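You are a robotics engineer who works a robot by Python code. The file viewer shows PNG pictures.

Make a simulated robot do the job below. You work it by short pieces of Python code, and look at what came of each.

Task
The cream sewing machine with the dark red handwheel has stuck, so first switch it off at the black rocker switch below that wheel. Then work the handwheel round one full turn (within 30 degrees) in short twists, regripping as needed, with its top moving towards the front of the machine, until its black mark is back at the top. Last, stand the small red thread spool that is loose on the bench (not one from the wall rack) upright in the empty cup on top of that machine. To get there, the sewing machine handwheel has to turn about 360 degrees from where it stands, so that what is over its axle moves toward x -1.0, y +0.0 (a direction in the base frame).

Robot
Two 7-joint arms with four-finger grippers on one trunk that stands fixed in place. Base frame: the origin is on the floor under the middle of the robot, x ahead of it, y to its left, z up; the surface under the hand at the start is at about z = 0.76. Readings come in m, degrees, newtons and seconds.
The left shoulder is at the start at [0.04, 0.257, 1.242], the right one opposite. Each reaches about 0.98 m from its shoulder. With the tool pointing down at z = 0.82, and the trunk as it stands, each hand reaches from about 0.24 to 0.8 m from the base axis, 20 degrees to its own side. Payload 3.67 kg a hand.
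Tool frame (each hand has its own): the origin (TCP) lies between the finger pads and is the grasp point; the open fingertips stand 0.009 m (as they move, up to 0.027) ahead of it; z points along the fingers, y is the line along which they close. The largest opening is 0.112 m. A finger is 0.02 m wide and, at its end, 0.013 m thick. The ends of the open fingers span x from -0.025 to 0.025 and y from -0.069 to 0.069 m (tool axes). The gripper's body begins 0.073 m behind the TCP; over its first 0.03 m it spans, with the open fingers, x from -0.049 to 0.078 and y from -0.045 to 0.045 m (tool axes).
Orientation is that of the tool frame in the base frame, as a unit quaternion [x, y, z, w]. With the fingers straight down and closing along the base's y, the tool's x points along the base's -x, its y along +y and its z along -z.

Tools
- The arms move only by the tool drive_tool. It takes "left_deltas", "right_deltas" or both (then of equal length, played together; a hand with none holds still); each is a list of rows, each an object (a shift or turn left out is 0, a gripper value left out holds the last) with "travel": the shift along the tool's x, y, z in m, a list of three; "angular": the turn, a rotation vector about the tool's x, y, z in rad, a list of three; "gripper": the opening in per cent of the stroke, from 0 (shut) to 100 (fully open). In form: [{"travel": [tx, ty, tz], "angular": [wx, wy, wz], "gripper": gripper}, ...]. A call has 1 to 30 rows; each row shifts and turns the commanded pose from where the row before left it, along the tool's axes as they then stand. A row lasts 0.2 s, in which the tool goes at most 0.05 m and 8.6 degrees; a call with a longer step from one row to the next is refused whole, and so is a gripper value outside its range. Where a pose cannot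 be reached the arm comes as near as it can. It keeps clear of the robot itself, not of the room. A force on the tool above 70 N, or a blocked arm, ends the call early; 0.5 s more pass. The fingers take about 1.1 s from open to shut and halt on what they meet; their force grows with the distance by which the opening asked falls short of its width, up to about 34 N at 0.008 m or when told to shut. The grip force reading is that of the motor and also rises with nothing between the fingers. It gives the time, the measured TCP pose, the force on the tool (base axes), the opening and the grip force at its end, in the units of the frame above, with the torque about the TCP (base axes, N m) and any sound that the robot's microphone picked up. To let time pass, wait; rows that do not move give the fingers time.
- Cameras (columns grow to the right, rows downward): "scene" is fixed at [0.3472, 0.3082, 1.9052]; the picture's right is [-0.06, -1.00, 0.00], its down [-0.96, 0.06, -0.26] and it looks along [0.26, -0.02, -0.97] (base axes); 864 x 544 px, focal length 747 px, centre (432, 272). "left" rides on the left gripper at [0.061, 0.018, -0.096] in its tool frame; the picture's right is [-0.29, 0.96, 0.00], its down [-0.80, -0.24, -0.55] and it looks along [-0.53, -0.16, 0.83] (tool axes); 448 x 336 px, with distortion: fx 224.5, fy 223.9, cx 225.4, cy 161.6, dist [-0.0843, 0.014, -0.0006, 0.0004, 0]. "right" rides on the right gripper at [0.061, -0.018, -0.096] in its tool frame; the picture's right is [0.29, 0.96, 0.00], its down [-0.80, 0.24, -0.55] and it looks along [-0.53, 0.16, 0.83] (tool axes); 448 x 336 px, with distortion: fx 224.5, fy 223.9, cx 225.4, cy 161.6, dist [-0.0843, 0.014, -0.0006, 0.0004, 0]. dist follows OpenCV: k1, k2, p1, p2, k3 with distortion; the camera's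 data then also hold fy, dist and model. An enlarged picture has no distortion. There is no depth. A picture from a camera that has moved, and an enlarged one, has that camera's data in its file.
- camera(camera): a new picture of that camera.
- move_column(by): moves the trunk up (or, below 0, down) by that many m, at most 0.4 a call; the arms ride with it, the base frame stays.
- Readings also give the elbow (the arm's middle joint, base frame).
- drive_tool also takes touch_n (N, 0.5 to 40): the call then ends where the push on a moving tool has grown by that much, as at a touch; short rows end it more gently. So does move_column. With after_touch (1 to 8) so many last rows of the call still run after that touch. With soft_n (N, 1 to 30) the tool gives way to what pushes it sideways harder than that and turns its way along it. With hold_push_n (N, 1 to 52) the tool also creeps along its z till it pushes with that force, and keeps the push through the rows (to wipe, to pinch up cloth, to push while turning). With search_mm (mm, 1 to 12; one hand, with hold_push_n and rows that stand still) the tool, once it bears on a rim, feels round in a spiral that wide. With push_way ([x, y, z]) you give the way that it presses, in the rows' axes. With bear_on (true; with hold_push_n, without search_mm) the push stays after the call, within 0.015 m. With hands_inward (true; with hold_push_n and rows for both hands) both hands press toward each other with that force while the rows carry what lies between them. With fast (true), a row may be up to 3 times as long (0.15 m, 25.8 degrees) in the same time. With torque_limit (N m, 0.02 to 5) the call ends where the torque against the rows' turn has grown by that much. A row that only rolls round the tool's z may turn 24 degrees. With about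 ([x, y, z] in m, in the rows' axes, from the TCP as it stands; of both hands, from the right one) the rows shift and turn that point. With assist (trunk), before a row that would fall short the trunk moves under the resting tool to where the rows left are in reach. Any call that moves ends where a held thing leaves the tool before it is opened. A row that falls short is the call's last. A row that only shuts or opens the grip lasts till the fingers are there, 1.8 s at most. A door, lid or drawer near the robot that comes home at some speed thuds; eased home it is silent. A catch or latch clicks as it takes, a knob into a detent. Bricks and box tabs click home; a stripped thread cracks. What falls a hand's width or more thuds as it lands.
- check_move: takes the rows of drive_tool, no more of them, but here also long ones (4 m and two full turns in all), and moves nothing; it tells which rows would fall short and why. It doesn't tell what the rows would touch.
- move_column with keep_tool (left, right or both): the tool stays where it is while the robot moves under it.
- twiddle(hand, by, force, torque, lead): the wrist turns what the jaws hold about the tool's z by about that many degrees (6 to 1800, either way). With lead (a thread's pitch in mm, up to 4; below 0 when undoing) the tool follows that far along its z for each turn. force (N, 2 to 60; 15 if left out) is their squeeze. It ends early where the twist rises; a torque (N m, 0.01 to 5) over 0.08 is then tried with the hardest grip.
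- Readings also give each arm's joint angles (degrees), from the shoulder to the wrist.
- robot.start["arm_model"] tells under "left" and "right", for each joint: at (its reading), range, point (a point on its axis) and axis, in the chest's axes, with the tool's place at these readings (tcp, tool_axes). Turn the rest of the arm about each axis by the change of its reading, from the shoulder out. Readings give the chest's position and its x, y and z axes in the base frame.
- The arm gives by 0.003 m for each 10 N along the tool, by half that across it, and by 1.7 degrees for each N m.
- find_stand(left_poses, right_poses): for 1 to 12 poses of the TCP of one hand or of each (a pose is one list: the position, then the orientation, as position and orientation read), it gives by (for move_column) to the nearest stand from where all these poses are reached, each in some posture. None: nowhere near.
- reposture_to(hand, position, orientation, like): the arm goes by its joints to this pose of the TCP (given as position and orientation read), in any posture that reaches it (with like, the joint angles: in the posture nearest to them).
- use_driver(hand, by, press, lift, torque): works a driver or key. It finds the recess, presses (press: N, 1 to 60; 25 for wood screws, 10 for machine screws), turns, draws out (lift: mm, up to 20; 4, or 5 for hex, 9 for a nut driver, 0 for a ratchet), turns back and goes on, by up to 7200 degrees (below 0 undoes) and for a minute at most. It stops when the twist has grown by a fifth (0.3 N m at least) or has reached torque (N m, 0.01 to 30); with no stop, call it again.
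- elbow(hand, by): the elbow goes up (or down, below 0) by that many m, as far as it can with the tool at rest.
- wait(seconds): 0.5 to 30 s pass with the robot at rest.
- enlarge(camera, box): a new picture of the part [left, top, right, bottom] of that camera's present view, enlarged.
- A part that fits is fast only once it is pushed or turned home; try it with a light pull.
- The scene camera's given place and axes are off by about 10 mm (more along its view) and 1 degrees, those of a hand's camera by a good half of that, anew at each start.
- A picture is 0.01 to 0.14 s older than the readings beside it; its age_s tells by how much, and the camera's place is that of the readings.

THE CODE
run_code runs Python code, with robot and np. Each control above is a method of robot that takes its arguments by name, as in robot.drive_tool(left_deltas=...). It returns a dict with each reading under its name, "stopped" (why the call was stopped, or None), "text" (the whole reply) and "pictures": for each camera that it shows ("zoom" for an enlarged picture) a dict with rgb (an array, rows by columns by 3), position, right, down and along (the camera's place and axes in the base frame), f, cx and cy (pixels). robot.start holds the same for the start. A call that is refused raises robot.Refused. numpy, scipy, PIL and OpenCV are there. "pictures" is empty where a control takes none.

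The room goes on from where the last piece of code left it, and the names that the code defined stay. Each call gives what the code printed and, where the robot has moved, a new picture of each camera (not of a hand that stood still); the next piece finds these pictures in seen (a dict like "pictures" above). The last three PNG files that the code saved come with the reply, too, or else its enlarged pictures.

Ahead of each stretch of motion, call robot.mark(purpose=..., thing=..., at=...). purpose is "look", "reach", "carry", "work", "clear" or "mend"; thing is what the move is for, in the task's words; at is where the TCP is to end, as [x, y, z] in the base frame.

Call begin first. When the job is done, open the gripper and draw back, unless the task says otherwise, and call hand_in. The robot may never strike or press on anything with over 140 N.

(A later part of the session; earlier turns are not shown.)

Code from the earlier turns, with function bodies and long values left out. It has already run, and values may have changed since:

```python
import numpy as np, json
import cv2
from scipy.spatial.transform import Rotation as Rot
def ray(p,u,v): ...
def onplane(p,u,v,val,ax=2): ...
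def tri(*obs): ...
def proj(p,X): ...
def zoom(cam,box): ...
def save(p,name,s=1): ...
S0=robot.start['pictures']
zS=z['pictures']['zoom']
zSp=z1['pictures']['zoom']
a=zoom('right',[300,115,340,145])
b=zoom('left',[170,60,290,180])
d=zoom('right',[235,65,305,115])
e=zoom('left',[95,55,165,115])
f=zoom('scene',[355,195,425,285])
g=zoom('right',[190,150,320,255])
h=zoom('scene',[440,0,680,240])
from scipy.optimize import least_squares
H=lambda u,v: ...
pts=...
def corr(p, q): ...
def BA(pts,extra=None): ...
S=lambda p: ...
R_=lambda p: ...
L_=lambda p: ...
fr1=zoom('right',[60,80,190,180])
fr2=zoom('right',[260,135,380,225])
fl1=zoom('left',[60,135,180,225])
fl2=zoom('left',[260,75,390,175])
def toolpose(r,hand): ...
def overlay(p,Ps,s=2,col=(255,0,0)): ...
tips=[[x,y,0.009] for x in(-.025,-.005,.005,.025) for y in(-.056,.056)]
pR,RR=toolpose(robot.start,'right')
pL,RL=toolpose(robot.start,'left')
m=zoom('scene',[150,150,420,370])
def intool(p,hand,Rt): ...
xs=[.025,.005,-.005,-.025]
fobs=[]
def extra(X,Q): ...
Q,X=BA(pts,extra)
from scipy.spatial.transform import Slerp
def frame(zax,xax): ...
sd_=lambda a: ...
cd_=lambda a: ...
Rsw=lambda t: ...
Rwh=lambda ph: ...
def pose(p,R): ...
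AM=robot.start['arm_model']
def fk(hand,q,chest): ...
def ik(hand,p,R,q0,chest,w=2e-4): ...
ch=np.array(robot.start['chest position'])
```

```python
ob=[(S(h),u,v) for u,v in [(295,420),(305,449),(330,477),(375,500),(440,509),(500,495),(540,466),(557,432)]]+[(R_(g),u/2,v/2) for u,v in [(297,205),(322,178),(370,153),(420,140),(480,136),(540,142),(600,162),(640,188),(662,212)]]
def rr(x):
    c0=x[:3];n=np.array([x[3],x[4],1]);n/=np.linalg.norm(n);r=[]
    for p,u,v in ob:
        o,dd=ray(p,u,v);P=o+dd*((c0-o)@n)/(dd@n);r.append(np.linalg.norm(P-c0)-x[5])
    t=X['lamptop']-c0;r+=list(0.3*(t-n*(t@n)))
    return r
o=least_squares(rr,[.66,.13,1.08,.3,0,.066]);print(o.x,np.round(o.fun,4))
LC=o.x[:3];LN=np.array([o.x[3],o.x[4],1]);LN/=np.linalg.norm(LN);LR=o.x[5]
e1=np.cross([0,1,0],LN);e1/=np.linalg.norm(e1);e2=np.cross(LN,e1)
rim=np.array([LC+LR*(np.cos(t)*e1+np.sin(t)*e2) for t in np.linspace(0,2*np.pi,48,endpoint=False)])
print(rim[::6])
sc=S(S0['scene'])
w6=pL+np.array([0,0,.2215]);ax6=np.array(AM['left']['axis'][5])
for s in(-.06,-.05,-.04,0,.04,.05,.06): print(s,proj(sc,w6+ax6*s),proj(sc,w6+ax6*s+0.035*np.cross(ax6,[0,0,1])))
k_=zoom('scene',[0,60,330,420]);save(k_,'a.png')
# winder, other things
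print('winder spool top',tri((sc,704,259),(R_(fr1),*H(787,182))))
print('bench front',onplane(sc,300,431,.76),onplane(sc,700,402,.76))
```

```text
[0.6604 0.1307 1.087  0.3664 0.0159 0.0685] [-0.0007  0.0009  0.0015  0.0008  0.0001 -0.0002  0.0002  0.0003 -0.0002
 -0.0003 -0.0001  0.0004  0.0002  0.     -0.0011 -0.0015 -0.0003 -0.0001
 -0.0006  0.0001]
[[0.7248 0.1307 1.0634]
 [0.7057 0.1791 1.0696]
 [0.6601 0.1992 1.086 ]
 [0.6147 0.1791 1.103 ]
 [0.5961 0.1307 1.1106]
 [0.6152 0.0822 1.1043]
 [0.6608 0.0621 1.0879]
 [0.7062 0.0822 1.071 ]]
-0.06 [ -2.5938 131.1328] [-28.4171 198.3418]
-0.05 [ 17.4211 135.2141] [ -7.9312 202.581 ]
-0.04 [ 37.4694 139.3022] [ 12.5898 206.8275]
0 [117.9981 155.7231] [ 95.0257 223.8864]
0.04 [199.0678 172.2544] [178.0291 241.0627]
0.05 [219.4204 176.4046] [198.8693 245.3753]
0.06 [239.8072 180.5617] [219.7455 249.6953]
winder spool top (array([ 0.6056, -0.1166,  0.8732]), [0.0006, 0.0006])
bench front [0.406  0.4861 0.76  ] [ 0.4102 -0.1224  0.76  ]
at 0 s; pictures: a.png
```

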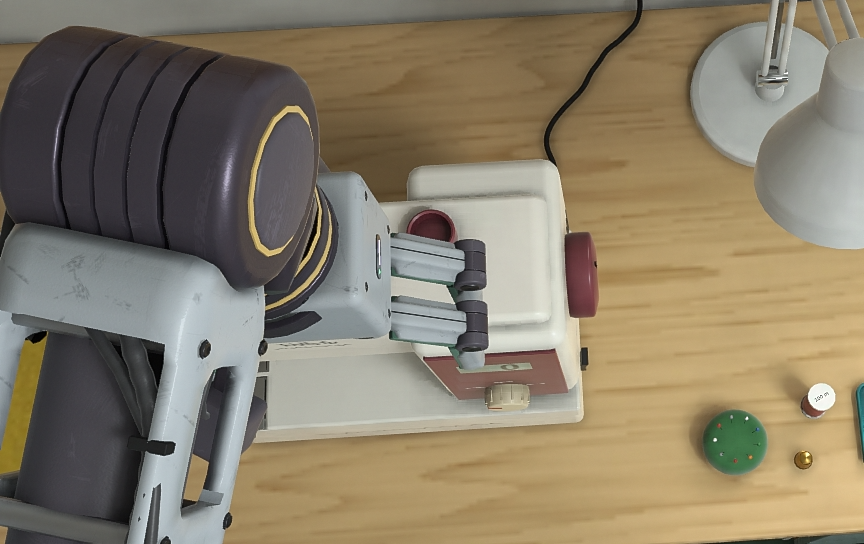

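```python
pt=corr(intool(fl2,'left',RL),Q['L'])
for uv in [(352,92),(385,83),(400,70),(430,57),(480,50),(550,52),(575,72),(590,100),(870,245)]:
    print(uv,onplane(pt,uv[0]/2,uv[1]/2,.025,0)-[0,.056,.009],onplane(pt,uv[0]/2,uv[1]/2,.022,0)-[0,.056,.009])
for t in (30,35,40): print(t,robot.find_stand(right_poses=[pose([0.608,0.32,0.82],Rsw(t)),pose([0.62,0.325,1.0],Rwh(90)),pose([0.62,0.325,1.0],Rwh(180))])['text'])
Rsp=lambda t,yaw=0:Rot.from_euler('z',yaw,degrees=True)*frame([sd_(t),0,-cd_(t)],[-1,0,0])
for t in (0,20): print('left',t,robot.find_stand(left_poses=[pose([0.538,0.113,0.815],Rsp(t)),pose([0.643,0.45,1.15],Rsp(t))])['text'])
def rows_from(p0,R0,poses,grip=None):
    rows=[]
    for k,(p,R) in enumerate(poses):
        row={'travel':[float(v) for v in R0.inv().apply(np.array(p)-p0)],'angular':[float(v) for v in (R0.inv()*R).as_rotvec()]}
        if grip is not None:
            gv=grip[k] if hasattr(grip,'__len__') else grip
            if gv is not None: row['gripper']=float(gv)
        rows.append(row);p0,R0=np.array(p),R
    return rows
def bez(P,s):
    P=[np.array(x,float) for x in P]
    while len(P)>1: P=[a+(b-a)*s for a,b in zip(P,P[1:])]
    return P[0]
def ease(n,r=.25):
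    t=(np.arange(n)+.5)/n;v=np.minimum(1,np.minimum(t,1-t)/r);s=np.cumsum(v);return s/s[-1]
def path(P,R0,R1,n,r0=0,r1=1):
    ss=np.linspace(0,1,200);C=np.array([bez(P,s) for s in ss]);L=np.r_[0,np.cumsum(np.linalg.norm(np.diff(C,axis=0),axis=1))]+ss*1e-9
    sl=Slerp([0,1],Rot.concatenate([R0,R1]))
    return [(bez(P,np.interp(u*L[-1],L,ss)),sl(float(np.clip((u-r0)/(r1-r0),0,1)))) for u in ease(n)]
shade=np.array([LC+LN*hh+r*(np.cos(t)*e1+np.sin(t)*e2) for hh,r in [(-.01,0),(0,.035),(0,.069),(.02,.066),(.045,.05),(.07,.032),(.1,.03),(.125,.03)] for t in np.linspace(0,2*np.pi,24,endpoint=False)])
def handsph(p,R,hand):
    sg=1 if hand=='left' else -1
    L=[([0,0,0],.035),([0,0,-.04],.045),([0,0,-.1],.066),([.065,.018*sg,-.11],.035),([0,0,-.16],.048),([0,0,-.2215],.055)]
    return [(p+R.apply(c_),r) for c_,r in L]
def lampclear(p,R,hand): return min(np.linalg.norm(shade-c_,axis=1).min()-r for c_,r in handsph(p,R,hand))
p0=pR+[0,0,-.2]
P=path([p0,[.45,.10,.92],[.608,.275,.835]],RR,Rsw(38),18,0,.85)
for p,R in P: print(p,round(lampclear(p,R,'right'),3))
print(robot.check_move(right_deltas=rows_from(pR,RR,[(p0,RR)]+P+[(np.array([.608,.32,.82]),Rsw(38))]))['text'])
```

```text
(352, 92) [0.025  0.     0.0001] [0.022  0.0025 0.0084]
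(385, 83) [0.025  0.0023 0.    ] [0.022  0.005  0.0083]
(400, 70) [0.025  0.0039 0.0017] [0.022  0.0068 0.0101]
(430, 57) [0.025  0.0064 0.0026] [0.022  0.0094 0.0111]
(480, 50) [0.025  0.0093 0.0011] [0.022  0.0125 0.0095]
(550, 52) [ 0.025   0.0122 -0.0031] [0.022  0.0157 0.0049]
(575, 72) [ 0.025   0.0117 -0.0079] [ 0.022   0.0152 -0.0002]
(590, 100) [ 0.025   0.0103 -0.0131] [ 0.022   0.0136 -0.0059]
(870, 245) [ 0.025   0.011  -0.0391] [ 0.022   0.0144 -0.034 ]
30 by: -0.2
35 by: -0.2
40 by: -0.2
left 0 by: 0.1
left 20 by: 0.0
[ 0.4294 -0.021   1.1764] 0.186
[ 0.4304 -0.0156  1.1652] 0.18
[ 0.4324 -0.0064  1.1467] 0.169
[0.4359 0.0069 1.1211] 0.155
[0.4417 0.025  1.0889] 0.137
[0.449  0.044  1.0576] 0.115
[0.4579 0.064  1.0274] 0.096
[0.4684 0.0851 0.9984] 0.082
[0.4807 0.1071 0.9708] 0.074
[0.4948 0.13   0.9449] 0.073
[0.5106 0.1538 0.9208] 0.071
[0.5282 0.1782 0.8987] 0.059
[0.5473 0.2033 0.8788] 0.058
[0.568  0.2289 0.861 ] 0.065
[0.585  0.249  0.8488] 0.068
[0.5976 0.2634 0.8408] 0.069
[0.6054 0.2721 0.8364] 0.066
[0.608 0.275 0.835] 0.066
every row is in reach
at 0 s; pictures: scene
```

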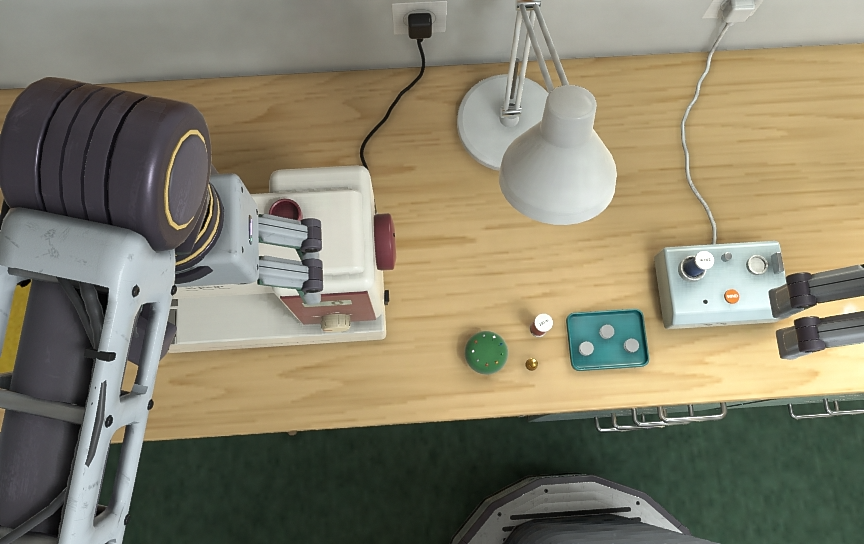

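```python
def brief(r,hand):
    print('t',r['t'],'stopped',r['stopped'])
    for k in ('position','orientation','force','moment','grip_width','grasp_force','joint angles','elbow'): print(' ',k,r.get(hand+'_'+k))
    print('  chest',r.get('chest position'))
pre=np.array([.608,.285,.83])
robot.mark(purpose='reach',thing='black rocker switch',at=[float(v) for v in pre])
r=robot.move_column(by=-0.15);print(r['text'])
p0,R0=toolpose(r,'right')
P=path([p0,[.45,.10,.92],pre],R0,Rsw(35),18,0,.85)
print('lamp',min(lampclear(p,R,'right') for p,R in P))
rows=rows_from(p0,R0,P,grip=list(np.clip(np.linspace(95,-50,18),0,100)))
ck=robot.check_move(right_deltas=rows)['text'];print(ck)
if 'every row is in reach' in ck and not r['stopped']:
    r=robot.drive_tool(right_deltas=rows);print(r['text'])
```

```text
t: 2.4
left_position: [0.4984, 0.4488, 1.2025]
left_orientation: [0.0, 1.0, -0.001, -0.001]
left_force: [0.0, -0.3, 0.4]
left_moment: [0.0, 0.01, -0.02]
left_grip_width: 0.1119
left_grasp_force: 0.2
left_joint angles: [-12.3, 128.3, 30.0, 86.3, 127.5, -103.6, 15.4]
left_elbow: [0.1167, 0.5228, 1.3113]
right_position: [0.4288, -0.0227, 1.2332]
right_orientation: [0.001, 1.0, -0.001, -0.001]
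right_force: [0.4, 0.2, -0.9]
right_moment: [-0.01, 0.02, -0.02]
right_grip_width: 0.112
right_grasp_force: 0.0
right_joint angles: [120.5, 23.2, -74.1, 90.3, -58.9, 115.2, -101.8]
right_elbow: [0.3241, -0.3681, 1.2701]
trunk travel left (down, up): [-0.213, 0.301]
chest position: [0.0047, 0.0016, 1.0915]
chest axes: [[1.0, 0.0, -0.0038], [0.0, 1.0, -0.0014], [0.0038, 0.0014, 1.0]]
lamp 0.06548089332910034
every row is in reach
t: 7.1
left_position: [0.4977, 0.4459, 1.2008]
left_orientation: [0.0, 1.0, -0.001, -0.002]
left_force: [0.0, 0.5, 0.4]
left_moment: [-0.01, -0.02, 0.03]
left_grip_width: 0.1119
left_grasp_force: 0.0
left_joint angles: [-12.1, 128.4, 30.0, 86.4, 127.6, -103.7, 15.6]
left_elbow: [0.1158, 0.521, 1.3114]
right_position: [0.6064, 0.2856, 0.8321]
right_orientation: [-0.001, 0.887, 0.461, -0.001]
right_force: [0.7, -1.0, 0.7]
right_moment: [0.03, 0.0, 0.03]
right_grip_width: 0.0003
right_grasp_force: 26.1
right_joint angles: [73.5, 0.8, -84.3, 61.5, -69.8, 42.0, -137.9]
right_elbow: [0.3766, -0.2274, 0.9942]
right joints allow a turn about the tool's z of: [360.0, -30.0]
trunk travel left (down, up): [-0.213, 0.301]
chest position: [0.0055, 0.003, 1.0916]
chest axes: [[1.0, 0.0, -0.0046], [0.0, 1.0, -0.0023], [0.0046, 0.0023, 1.0]]
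at 7 s; pictures: scene, right, left
```

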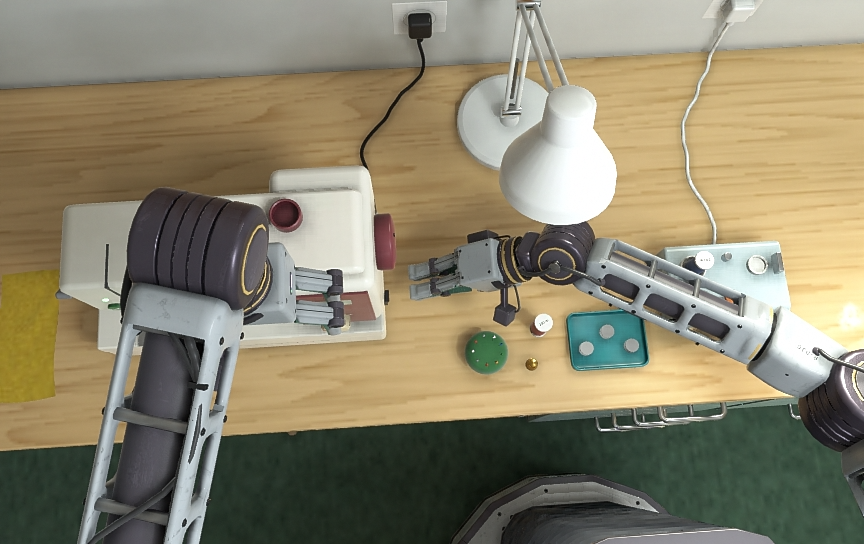

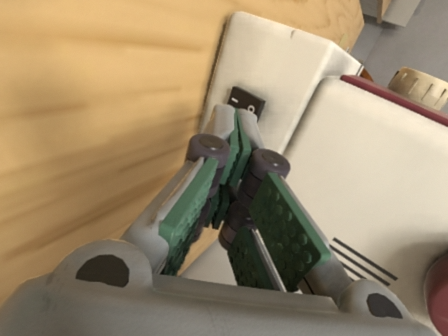

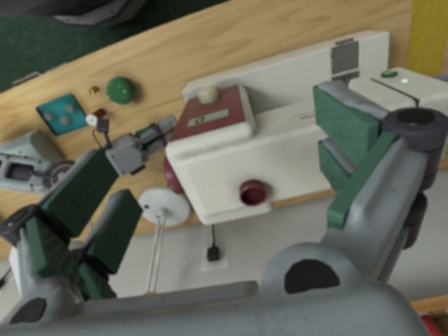

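```python
r1=r;S1=dict(seen)
a2=zoom('right',[200,75,290,145]); c2=zoom('scene',[365,245,475,315]); w2=zoom('right',[320,200,448,336])
p1,R1=toolpose(r1,'right')
save(overlay(R_(a2),[X[k] for k in('swFO','swFI','swBI','swBO')]+list(p1+R1.apply([[.025,0,.027],[.025,.013,.027],[.025,-.013,.027]]))),'a.png')
save(overlay(S(c2),[X[k] for k in('swFO','swFI','swBI','swBO')]+list(p1+R1.apply([[x,.007,.027] for x in xs])),s=1),'b.png')
l2=zoom('left',[330,20,448,110]);save(l2,'c.png',2)
```

```text
at 7 s; pictures: a.png, b.png, c.png
```

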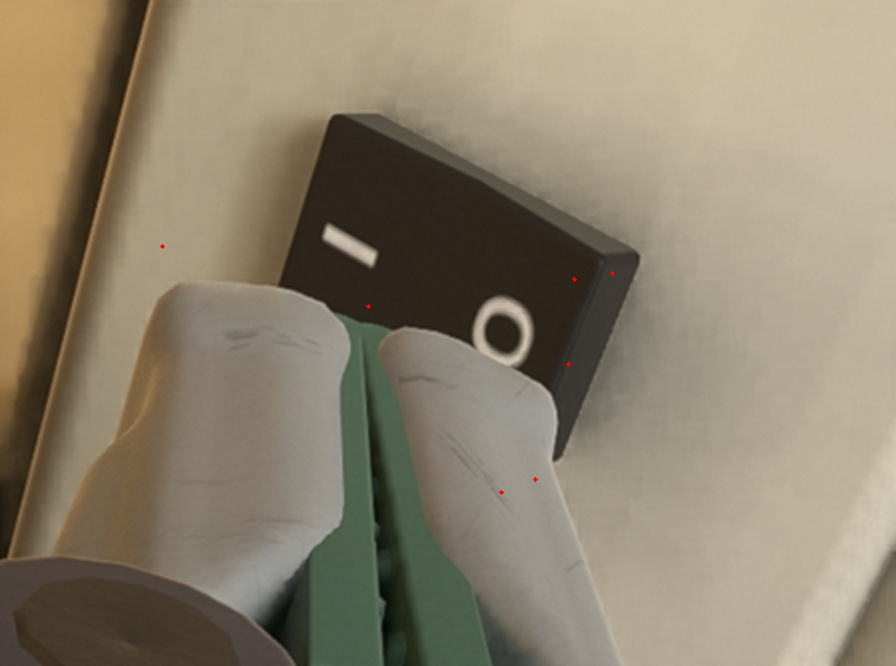

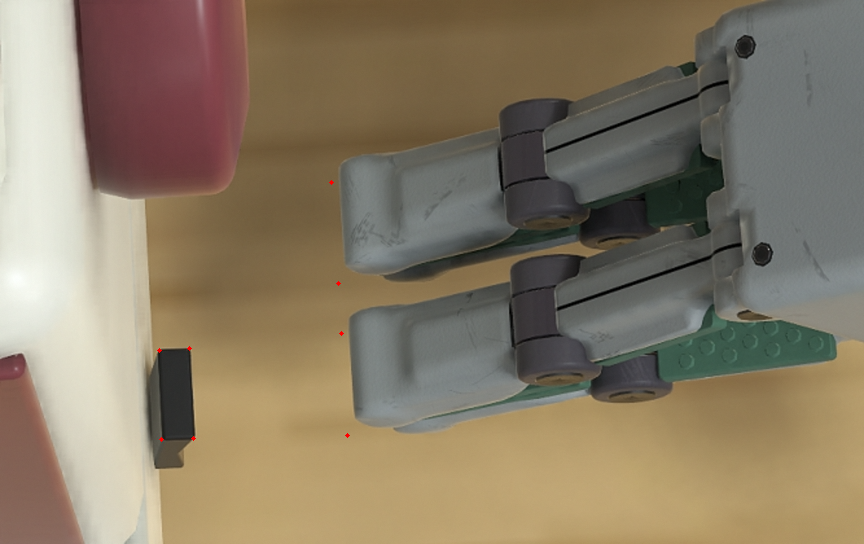

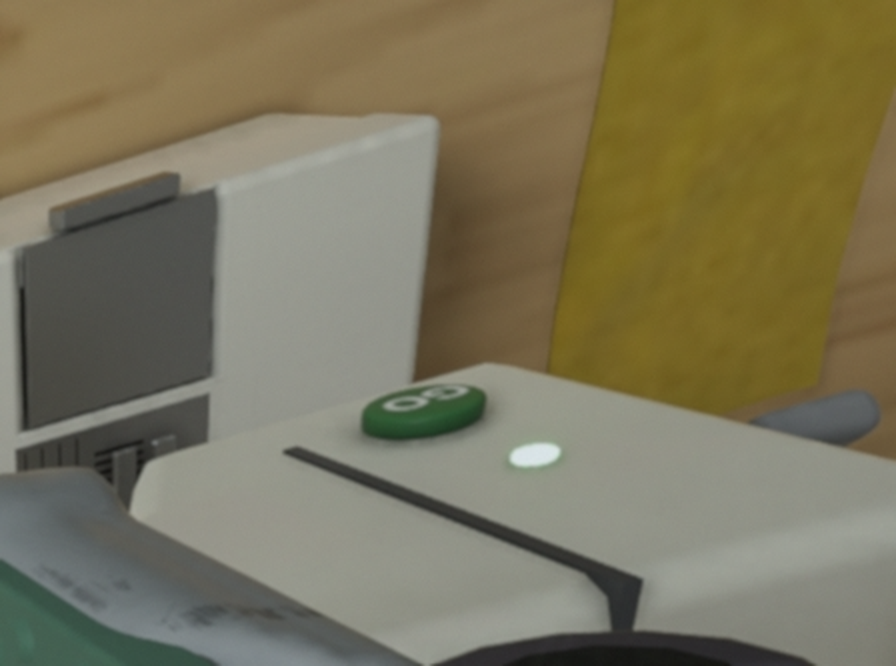

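```python
pts['swFO'].append(('R',a2,*H(602,262)));pts['swFI'].append(('R',a2,*H(640,256)));pts['swBI'].append(('R',a2,*H(560,460)))
pts['swFObot']=[('R',a2,*H(333,116)),('R',a,*H(340,307)),('S',c2,184,467)]
pts['O']=[('R',a2,*H(503,331)),('R',a,*H(340,409))]
Q,X=BA(pts,extra)
pt=corr(intool(a2,'right',R1),Q['R'])
print('closed tip',onplane(pt,*H(365,322),.025,0))
print('cam in tool',R1.inv().apply(a2['position']-p1))
for k,uv in [('FO',(602,262)),('O',(503,331)),('bot',(333,116))]: print(k,onplane(R_(a2),*H(*uv),.341,1),onplane(R_(a2),*H(*uv),.344,1))
```

```text
cost 13.014060001136496 maxres 4.118124546496091
S [-0.0031 -0.0016 -0.0014] [-0.8777  0.9027 -0.2489]
R [ 0.     -0.0038 -0.0015] [0.1985 0.2977 0.2524]
L [ 0.0055 -0.0034  0.0004] [ 0.2781  0.3033 -0.0218]
or [0.4825 0.1892 0.8082] [0.0011 0.0019 0.0024]
rA [0.4799 0.204  0.8081] [0.001  0.002  0.0024]
wA [0.5012 0.2224 0.8085] [0.001  0.002  0.0023]
gB [0.523  0.2045 0.8084] [0.0011 0.002  0.0024]
bl [0.5091 0.1799 0.8087] [0.0011 0.0019 0.0025]
spooltop [0.5365 0.1145 0.813 ] [0.0013 0.0019 0.0027]
bob [0.5003 0.0453 0.7724] [0.0015 0.0018 0.0033]
swFO [0.5821 0.342  0.8169] [0.0007 0.0023 0.0009]
swFI [0.5822 0.3481 0.8173] [0.0007 0.0023 0.0009]
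swBI [0.5994 0.3478 0.8176] [0.0009 0.0023 0.0008]
swBO [0.5995 0.3419 0.8172] [0.0011 0.0023 0.0025]
panBR [0.5479 0.3613 0.8555] [0.0008 0.0021 0.0019]
panTR [0.5497 0.3615 1.0305] [0.0011 0.0015 0.0034]
dispTR [0.5463 0.3838 1.0089] [0.0007 0.0016 0.0016]
dispBR [0.5459 0.3842 0.983 ] [0.0007 0.0017 0.0015]
cup [0.6419 0.4511 1.0693] [0.002  0.0016 0.0044]
mark [0.6201 0.3258 1.0318] [0.0013 0.0017 0.0033]
lampelbow [0.9237 0.1326 1.0375] [0.0043 0.0026 0.0048]
lampfoot [0.8844 0.1307 0.8038] [0.0052 0.0032 0.0085]
lamptop [0.7005 0.1312 1.1993] [0.0025 0.0019 0.0031]
spoolbase [0.5364 0.1147 0.762 ] [0.0014 0.002  0.0027]
swFObot [0.5821 0.3451 0.79  ] [0.0008 0.0024 0.0013]
O [0.5903 0.3423 0.8113] [0.001  0.0028 0.0012]
closed tip [ 0.025  -0.0001  0.0252]
cam in tool [ 0.061  -0.0186 -0.0968]
FO [0.5819 0.341  0.8172] [0.5827 0.344  0.8161]
O [0.5899 0.341  0.8118] [0.5909 0.344  0.8106]
bot [0.581  0.341  0.7922] [0.5818 0.344  0.7906]
at 7 s; pictures: none, as the robot has not moved
```

```python
robot.mark(purpose='work',thing='black rocker switch',at=[.606,.321,.817])
Rs=Rsw(35)
pc=(p1+pre)/2
W=[[.6068,.290,.826],[.6063,.297,.821],[.606,.304,.818],[.606,.309,.817]]+[[.606,y,.817] for y in np.arange(.311,.3275,.002)]
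W+=[[.606,.319,.818],[.606,.305,.822]]
rows=rows_from(pc,Rs,[(np.array(w),Rs) for w in W])
r=robot.drive_tool(right_deltas=rows,touch_n=9,after_touch=2);print(r['text'])
a3=zoom('right',[200,55,300,145]);l3=zoom('left',[330,20,448,110]);c3=zoom('scene',[365,245,475,315])
save(a3,'a.png',2);save(l3,'b.png');save(c3,'c.png')
```

```text
t: 11.5
left_position: [0.4978, 0.4454, 1.2009]
left_orientation: [0.0, 1.0, -0.001, -0.002]
left_force: [-1.3, -0.2, -0.5]
left_moment: [-0.03, 0.0, -0.02]
left_grip_width: 0.1119
left_grasp_force: 0.1
left_joint angles: [-12.1, 128.4, 30.1, 86.4, 127.6, -103.7, 15.6]
left_elbow: [0.1158, 0.521, 1.3114]
right_position: [0.6069, 0.2964, 0.8218]
right_orientation: [-0.001, 0.887, 0.461, -0.001]
right_force: [-0.7, 0.0, -0.3]
right_moment: [-0.01, -0.05, 0.05]
right_grip_width: 0.0003
right_grasp_force: 26.6
right_joint angles: [72.5, -1.6, -84.0, 58.4, -70.0, 41.9, -139.2]
right_elbow: [0.3736, -0.2161, 0.9886]
right joints allow a turn about the tool's z of: [360.0, -30.0]
a touch in row 13; it went on from row 14
trunk travel left (down, up): [-0.212, 0.302]
chest position: [0.0055, 0.0028, 1.0915]
chest axes: [[1.0, 0.0001, -0.0046], [-0.0001, 1.0, -0.0021], [0.0046, 0.0021, 1.0]]
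heard: click
at 12 s; pictures: scene, right, a.png, b.png, c.png
```

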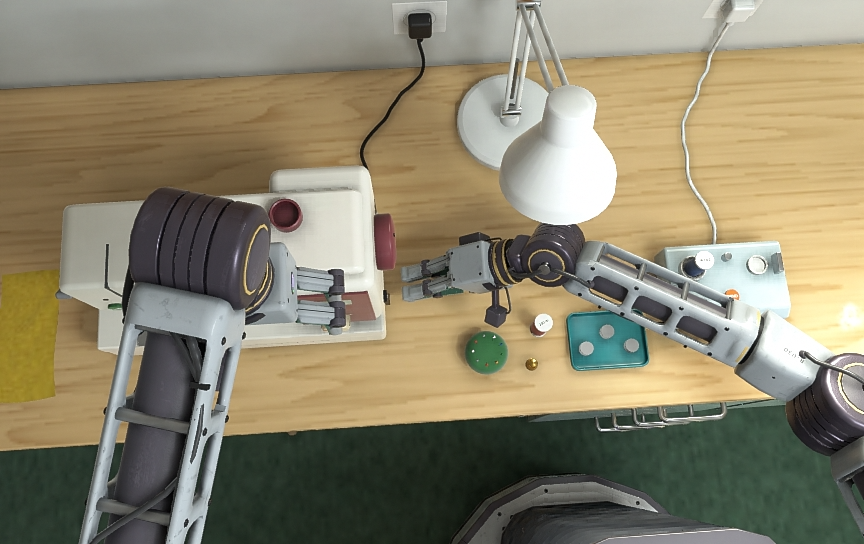

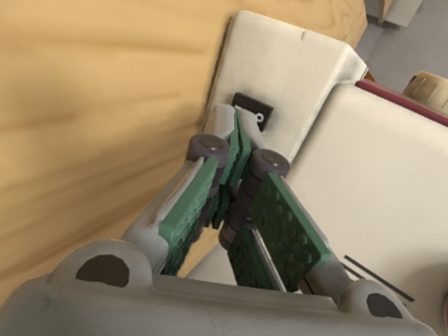

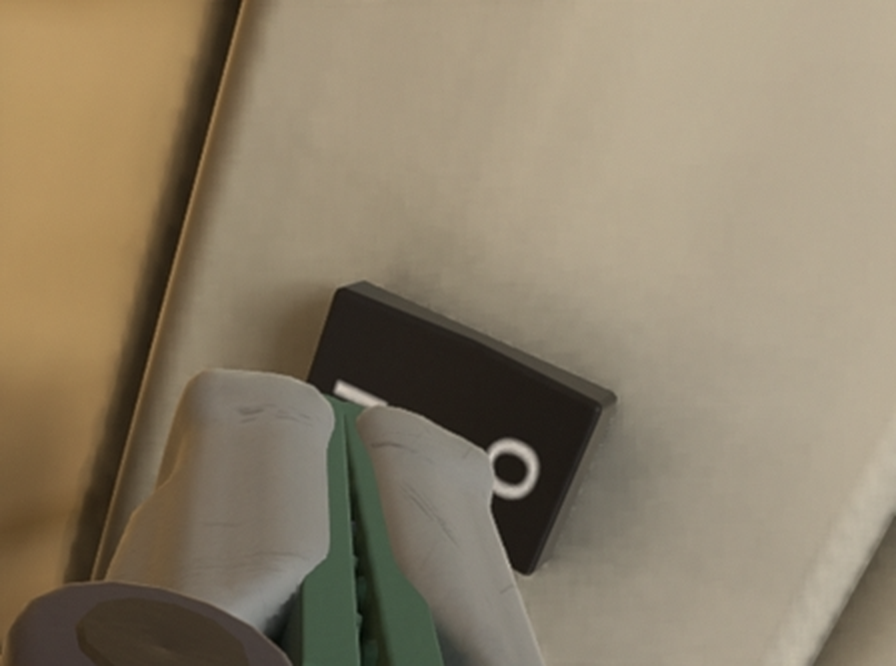

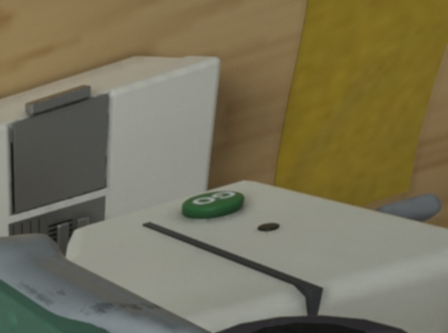

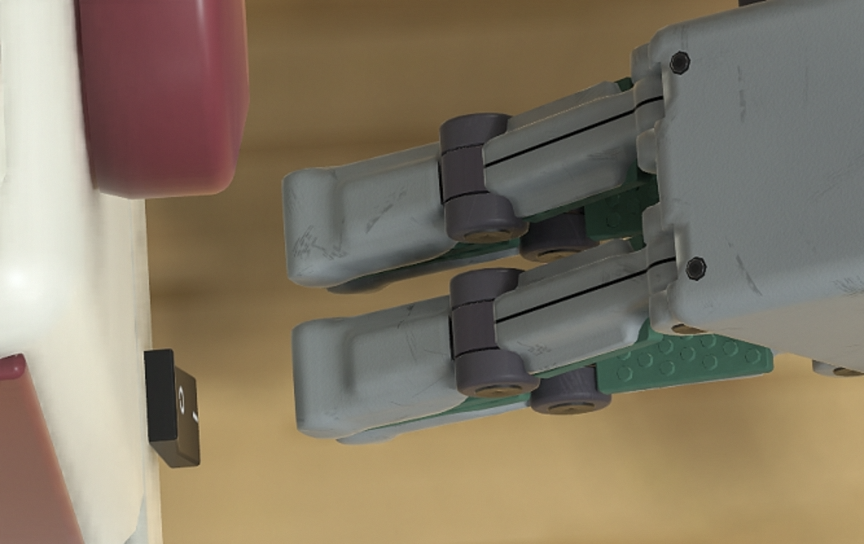

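```python
r2=r;p2,R2=toolpose(r2,'right')
k1=zoom('scene',[440,215,610,335]);k2=zoom('left',[70,100,170,190])
save(k1,'a.png');save(k2,'b.png',2)
```

```text
at 12 s; pictures: a.png, b.png
```

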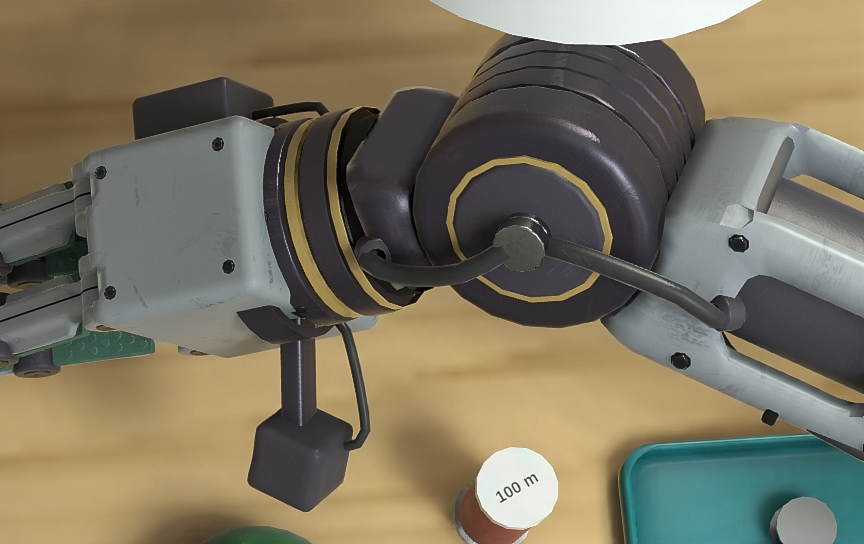

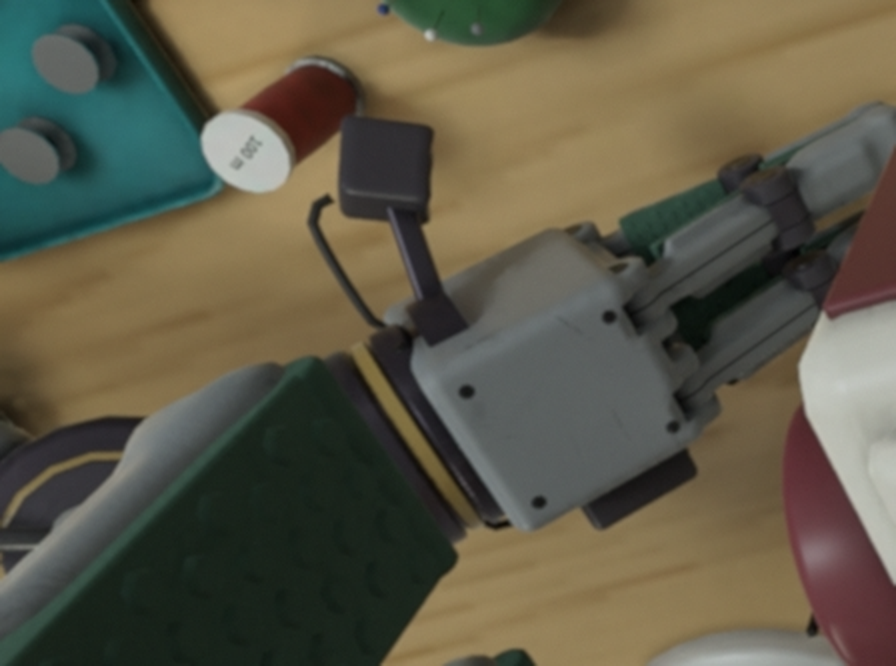

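```python
def handsph(p,R,hand):
    sg=1 if hand=='left' else -1
    L=[([0,0,0],.035),([0,0,-.04],.045),([0,0,-.1],.062),([.068,.02*sg,-.108],.022),([0,0,-.16],.045),([0,0,-.2215],.058)]
    return [(p+R.apply(c_),r) for c_,r in L]
preW=np.array([.619,.29,1.002])
P=path([p2,[.607,.265,.87],[.619,.27,.99],preW],R2,Rwh(14),16)
print('lamp',np.round([lampclear(p,R,'right') for p,R in P],3))
grip=list(np.clip(np.linspace(5,130,16),0,82))
print('tip ymax',np.round([max((p+R.apply([[x,s*(g_*.00056+.013),.025] for x in(-.025,.025) for s in(-1,1)]))[:,1]) for (p,R),g_ in zip(P,grip)],3))
rows=rows_from(p2,R2,P,grip=grip)
print(max(np.degrees(np.linalg.norm(x['angular'])) for x in rows))
gp=np.array([.619,.326,1.002])
ck=robot.check_move(right_deltas=rows_from(p2,R2,P+[(gp,Rwh(14)),(gp,Rwh(50)),(gp,Rwh(88))]))['text'];print(ck)
if 'every row is in reach' in ck and min(lampclear(p,R,'right') for p,R in P)>0.02:
    robot.mark(purpose='reach',thing='sewing machine handwheel',at=[.619,.326,1.002])
    r=robot.drive_tool(right_deltas=rows);print(r['text'])
    r3=r;p3,R3=toolpose(r,'right')
    w3=zoom('right',[140,110,310,250]);c4=zoom('scene',[365,200,475,285])
    save(w3,'a.png',2);save(c4,'b.png')
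```

```text
lamp [0.08  0.078 0.075 0.071 0.068 0.064 0.058 0.054 0.05  0.047 0.044 0.041
 0.038 0.034 0.03  0.029]
tip ymax [0.325 0.325 0.324 0.322 0.32  0.318 0.317 0.315 0.314 0.312 0.311 0.31
 0.31  0.312 0.314 0.315]
6.881626639467412
every row is in reach
t: 15.2
left_position: [0.4977, 0.4459, 1.2008]
left_orientation: [0.0, 1.0, -0.001, -0.002]
left_force: [-0.7, 0.3, 0.0]
left_moment: [0.01, 0.01, 0.01]
left_grip_width: 0.1119
left_grasp_force: 0.0
left_joint angles: [-12.1, 128.3, 30.0, 86.4, 127.6, -103.7, 15.6]
left_elbow: [0.1158, 0.521, 1.3114]
right_position: [0.6166, 0.2908, 1.0039]
right_orientation: [0.434, 0.558, 0.559, -0.434]
right_force: [0.4, 0.0, 1.0]
right_moment: [0.0, 0.03, 0.0]
right_grip_width: 0.0918
right_grasp_force: 0.0
right_joint angles: [66.6, 3.5, -67.4, 66.7, -42.3, 34.5, -89.6]
right_elbow: [0.3667, -0.2486, 0.9639]
right joints allow a turn about the tool's z of: [310.0, -90.0]
trunk travel left (down, up): [-0.212, 0.302]
chest position: [0.0055, 0.0029, 1.0915]
chest axes: [[1.0, 0.0, -0.0046], [0.0, 1.0, -0.0022], [0.0046, 0.0022, 1.0]]
at 15 s; pictures: scene, right, a.png, b.png
```

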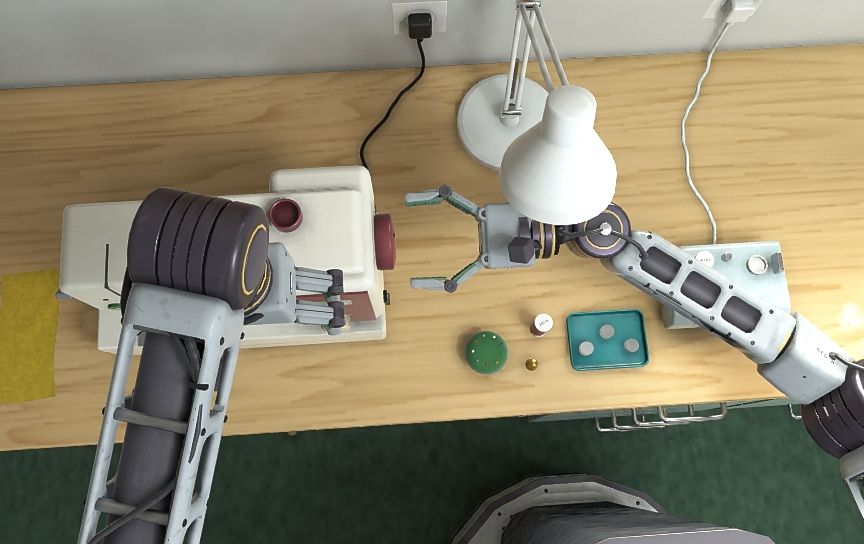

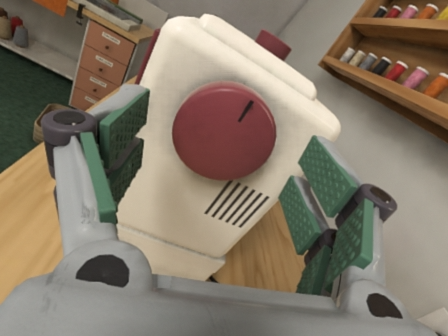

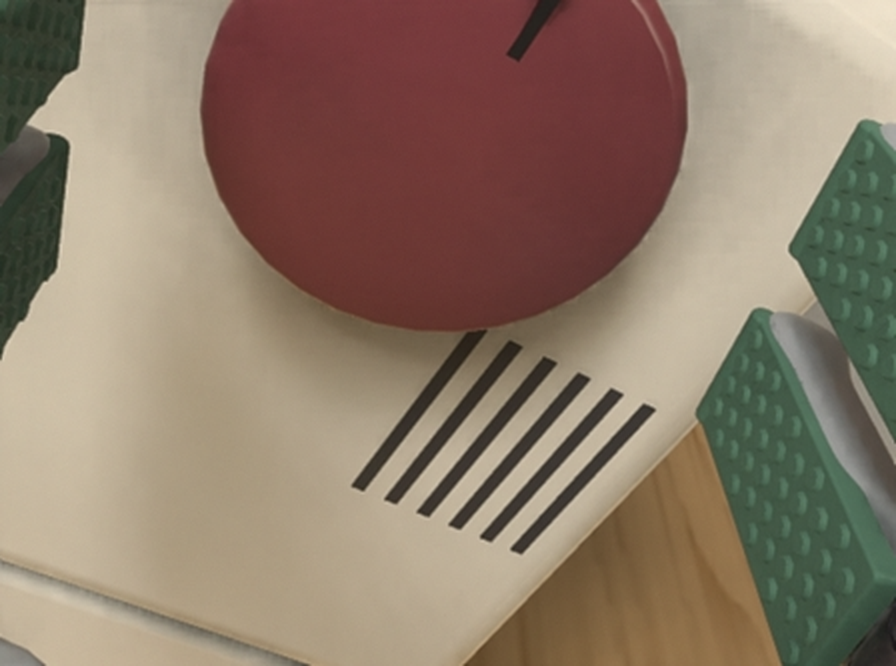

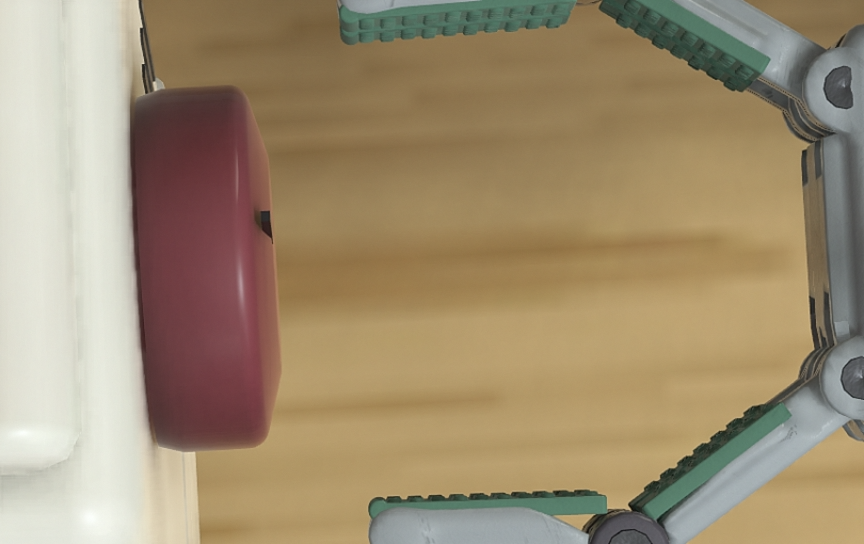

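```python
w4=zoom('right',[155,75,295,185]);cu=zoom('right',[235,20,315,80]);ft=zoom('right',[100,70,350,220])
save(w4,'a.png',2);save(cu,'b.png',2);save(ft,'c.png',2)
def redmask(im):
    im=im.astype(float);return (im[...,0]>1.45*im[...,1])&(im[...,2]>0.8*im[...,1])
def wheel_outline(p):
    mk=redmask(cv2.GaussianBlur(p['rgb'],(3,3),0)).astype(np.uint8)
    cs,_=cv2.findContours(mk,cv2.RETR_EXTERNAL,cv2.CHAIN_APPROX_NONE);return max(cs,key=cv2.contourArea)[:,0]+.5
ol=wheel_outline(w4)
def fitwheel(p,ol,y0=.3305,y1=.35):
    A=np.array([onplane(p,u,v,y0,1) for u,v in ol[::4]]);B=np.array([onplane(p,u,v,y1,1) for u,v in ol[::4]])
    def rs(x): return np.min([np.hypot(*((A+(B-A)*s)[:,[0,2]]-x[:2]).T) for s in np.linspace(0,1,6)],axis=0)-x[2]
    o=least_squares(rs,[.62,1,.035],loss='soft_l1',f_scale=.0005);return o.x,np.std(o.fun)
for y0 in(.328,.3305,.333): print(y0,fitwheel(R_(w4),ol,y0))
print('cam in tool',R3.inv().apply(w4['position']-p3))
pt=corr(intool(w3,'right',R3),Q['R'])
for x,uv in [(.025,(866,118)),(.005,(788,250)),(-.005,(758,306)),(-.025,(695,416))]: print('tip',x,onplane(pt,*H(*uv),.0459,1),onplane(pt,*H(*uv),x,0))
for nm,uv in [('wheel back',(200,87)),('wheel front',(220,450)),('pad back',(345,42)),('pad front',(372,498)),('face',(281,370)),('inner',(140,300))]: print(nm,onplane(S(c4),*uv,1.002),onplane(S(c4),*uv,1.027))
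```

```text
0.328 (array([0.6192, 0.9973, 0.0336]), np.float64(0.0010185000642034601))
0.3305 (array([0.6198, 0.9963, 0.0344]), np.float64(0.0008597546335641848))
0.333 (array([0.6204, 0.9954, 0.0352]), np.float64(0.0007060380839423156))
cam in tool [ 0.058  -0.0189 -0.0973]
tip 0.025 [0.0251 0.0459 0.0178] [0.025 0.046 0.018]
tip 0.005 [0.0046 0.0459 0.0183] [0.005  0.0455 0.0176]
tip -0.005 [-0.0046  0.0459  0.0178] [-0.005   0.0462  0.0184]
tip -0.025 [-0.0257  0.0459  0.0178] [-0.025   0.0454  0.017 ]
wheel back [0.6568 0.3381 1.002 ] [0.6483 0.3374 1.027 ]
wheel front [0.5821 0.3378 1.002 ] [0.5757 0.3371 1.027 ]
pad back [0.6646 0.3088 1.002 ] [0.6558 0.3089 1.027 ]
pad front [0.5707 0.3088 1.002 ] [0.5646 0.3089 1.027 ]
face [0.5976 0.3251 1.002 ] [0.5907 0.3247 1.027 ]
inner [0.6135 0.352  1.002 ] [0.6062 0.3509 1.027 ]
at 15 s; pictures: a.png, b.png, c.png
```

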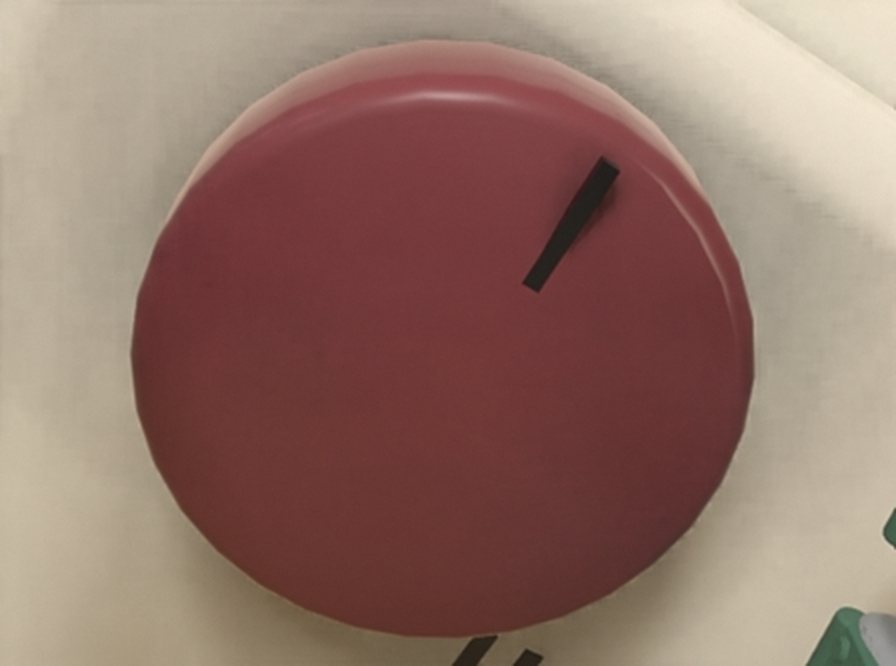

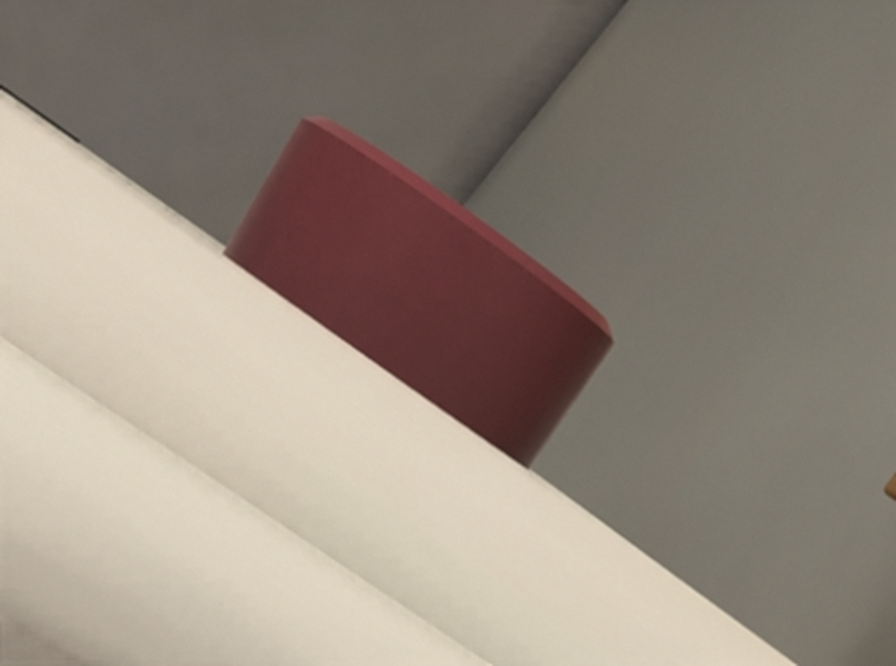

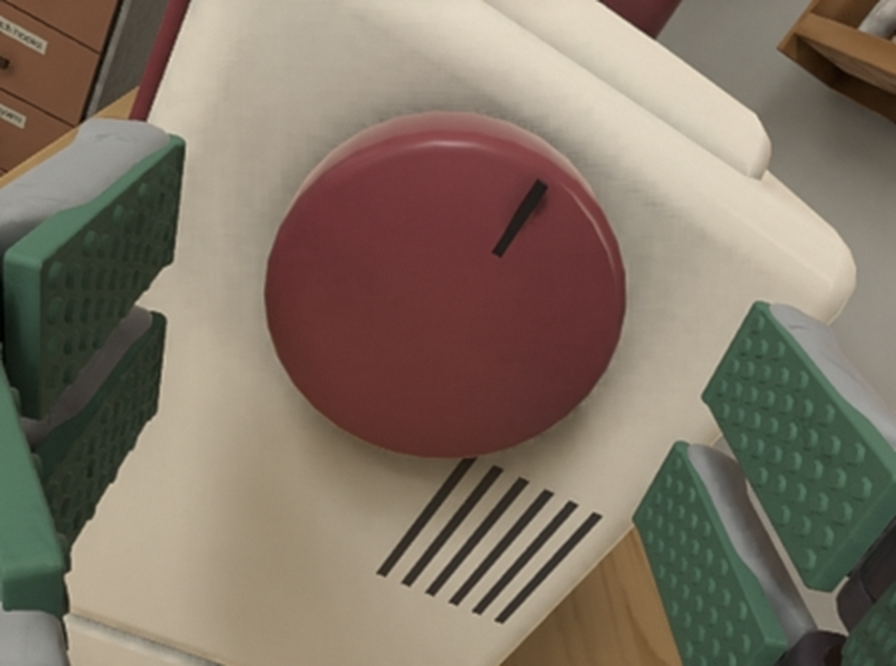

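```python
NOM={'right':np.array([0.0612,-0.0184,-0.0963]),'left':np.array([0.0612,0.0184,-0.0963])}
def truetcp(pic,R,hand): return pic['position']-R.apply(NOM[hand])
print('true tcp',truetcp(w4,R3,'right'),p3)
print('earlier',truetcp(a2,R1,'right')-p1,truetcp(a3,R2,'right')-p2,truetcp(a,RR,'right')-pR)
low=ol[ol[:,1]>150]
top=[(440,40),(330,68),(250,122),(560,63),(640,118)]
def circ(A):
    o=least_squares(lambda x:np.hypot(*(A[:,[0,2]]-x[:2]).T)-x[2],[.62,1,.035]);return o.x,np.std(o.fun)
for y0 in(.330,.332,.334):
    A=np.array([onplane(R_(w4),u,v,y0,1) for u,v in low[::4]]);x,s=circ(A)
    B=np.array([onplane(R_(w4),u/2,v/2,y0+.019,1) for u,v in top])
    print(y0,x,s,np.hypot(*(B[:,[0,2]]-x[:2]).T))
print('mark',tri((R_(w4),*H(611,165)),(S(c4),270,218)),onplane(R_(w4),*H(611,165),.3255,1),onplane(R_(w4),*H(530,288),.3255,1))
cS=zoom('scene',[245,180,335,250]);cL=zoom('left',[225,165,285,215])
save(cS,'a.png');save(cL,'b.png',2)
```

```text
true tcp [0.6169 0.2898 1.0006] [0.6166 0.2908 1.0039]
earlier [ 0.0002 -0.0006  0.0002] [ 0.0011 -0.0008  0.0001] [ 0.0004 -0.0008  0.001 ]
0.33 [0.619  0.9976 0.035 ] 0.00019357595768811862 [0.0346 0.034  0.0339 0.0346 0.0344]
0.332 [0.6195 0.9967 0.0355] 0.00019643034348407778 [0.0351 0.0346 0.0344 0.0352 0.035 ]
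0.334 [0.6201 0.9958 0.036 ] 0.00019928472928003118 [0.0357 0.0351 0.035  0.0358 0.0355]
mark (array([0.6195, 0.3253, 1.0304]), [0.0005, 0.0005]) [0.619  0.3255 1.0302] [0.6192 0.3255 1.0149]
at 15 s; pictures: a.png, b.png
```

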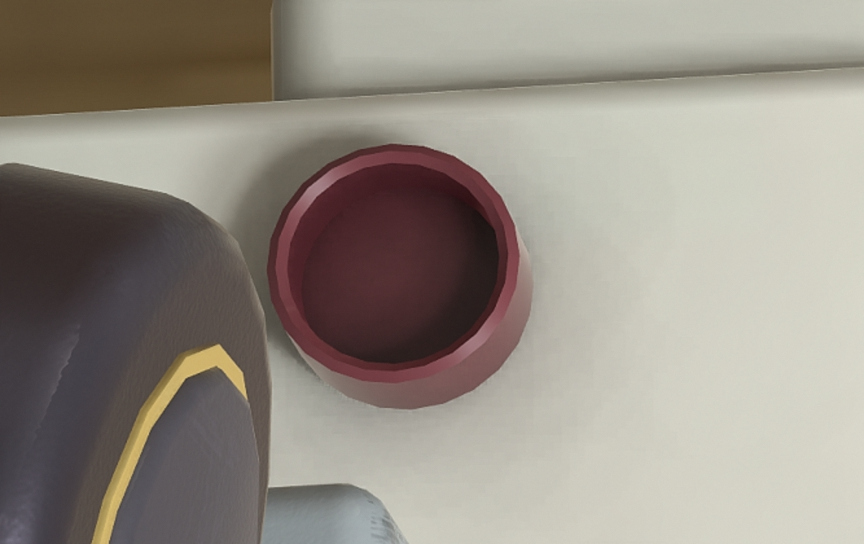

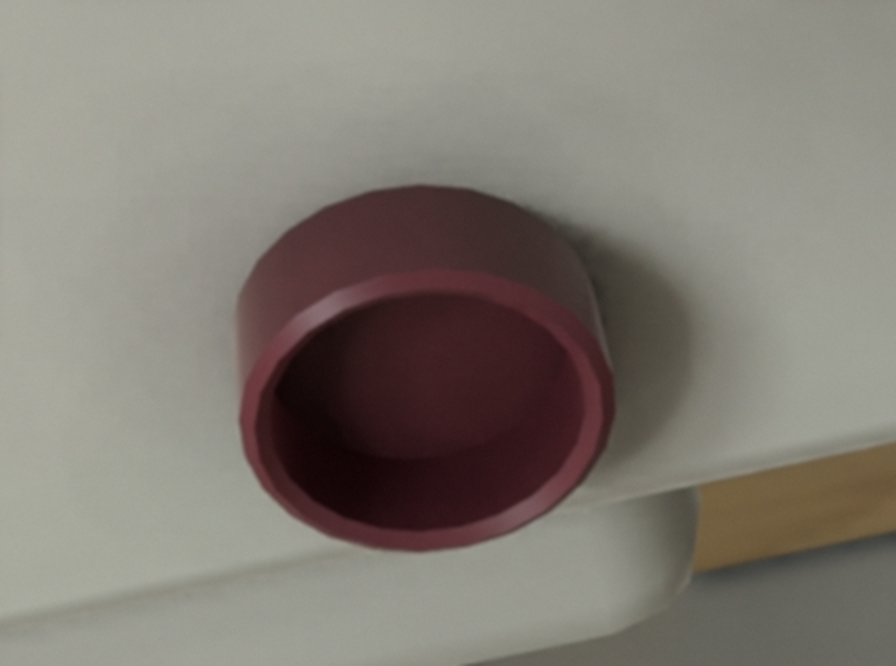

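```python
robot.mark(purpose='reach',thing='sewing machine handwheel',at=[.6195,.323,.999])
gp=p3+[.0026,.0322,-.0036]
P=path([p3,p3+[.0026,.012,-.0036],gp],R3,Rwh(14),5)
rows=rows_from(p3,R3,P,grip=[82,81,80,79,76])+[{'gripper':57}]
r=robot.drive_tool(right_deltas=rows);brief(r,'right');print(r['text'][-400:])
r4=r;p4,R4=toolpose(r,'right')
w5=zoom('right',[120,70,340,235]);c5=zoom('scene',[355,195,465,290])
print(truetcp(w5,R4,'right'))
save(w5,'a.png',2);save(c5,'b.png')
```

```text
t 17.9 stopped None
  position [0.6201, 0.3242, 0.9986]
  orientation [0.434, 0.559, 0.556, -0.436]
  force [-1.9, 0.4, 0.8]
  moment [0.05, 0.01, -0.55]
  grip_width 0.07
  grasp_force 20.2
  joint angles [67.6, -2.2, -67.9, 59.7, -40.9, 35.3, -92.2]
  elbow [0.3688, -0.2118, 0.9686]
  chest [0.0056, 0.0029, 1.0916]
0.01, -0.55]
right_grip_width: 0.07
right_grasp_force: 20.2
right_joint angles: [67.6, -2.2, -67.9, 59.7, -40.9, 35.3, -92.2]
right_elbow: [0.3688, -0.2118, 0.9686]
right joints allow a turn about the tool's z of: [310.0, -90.0]
trunk travel left (down, up): [-0.212, 0.302]
chest position: [0.0056, 0.0029, 1.0916]
chest axes: [[1.0, -0.0001, -0.0044], [0.0001, 1.0, -0.0023], [0.0044, 0.0023, 1.0]]
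[0.6213 0.3238 0.998 ]
at 18 s; pictures: scene, right, a.png, b.png
```

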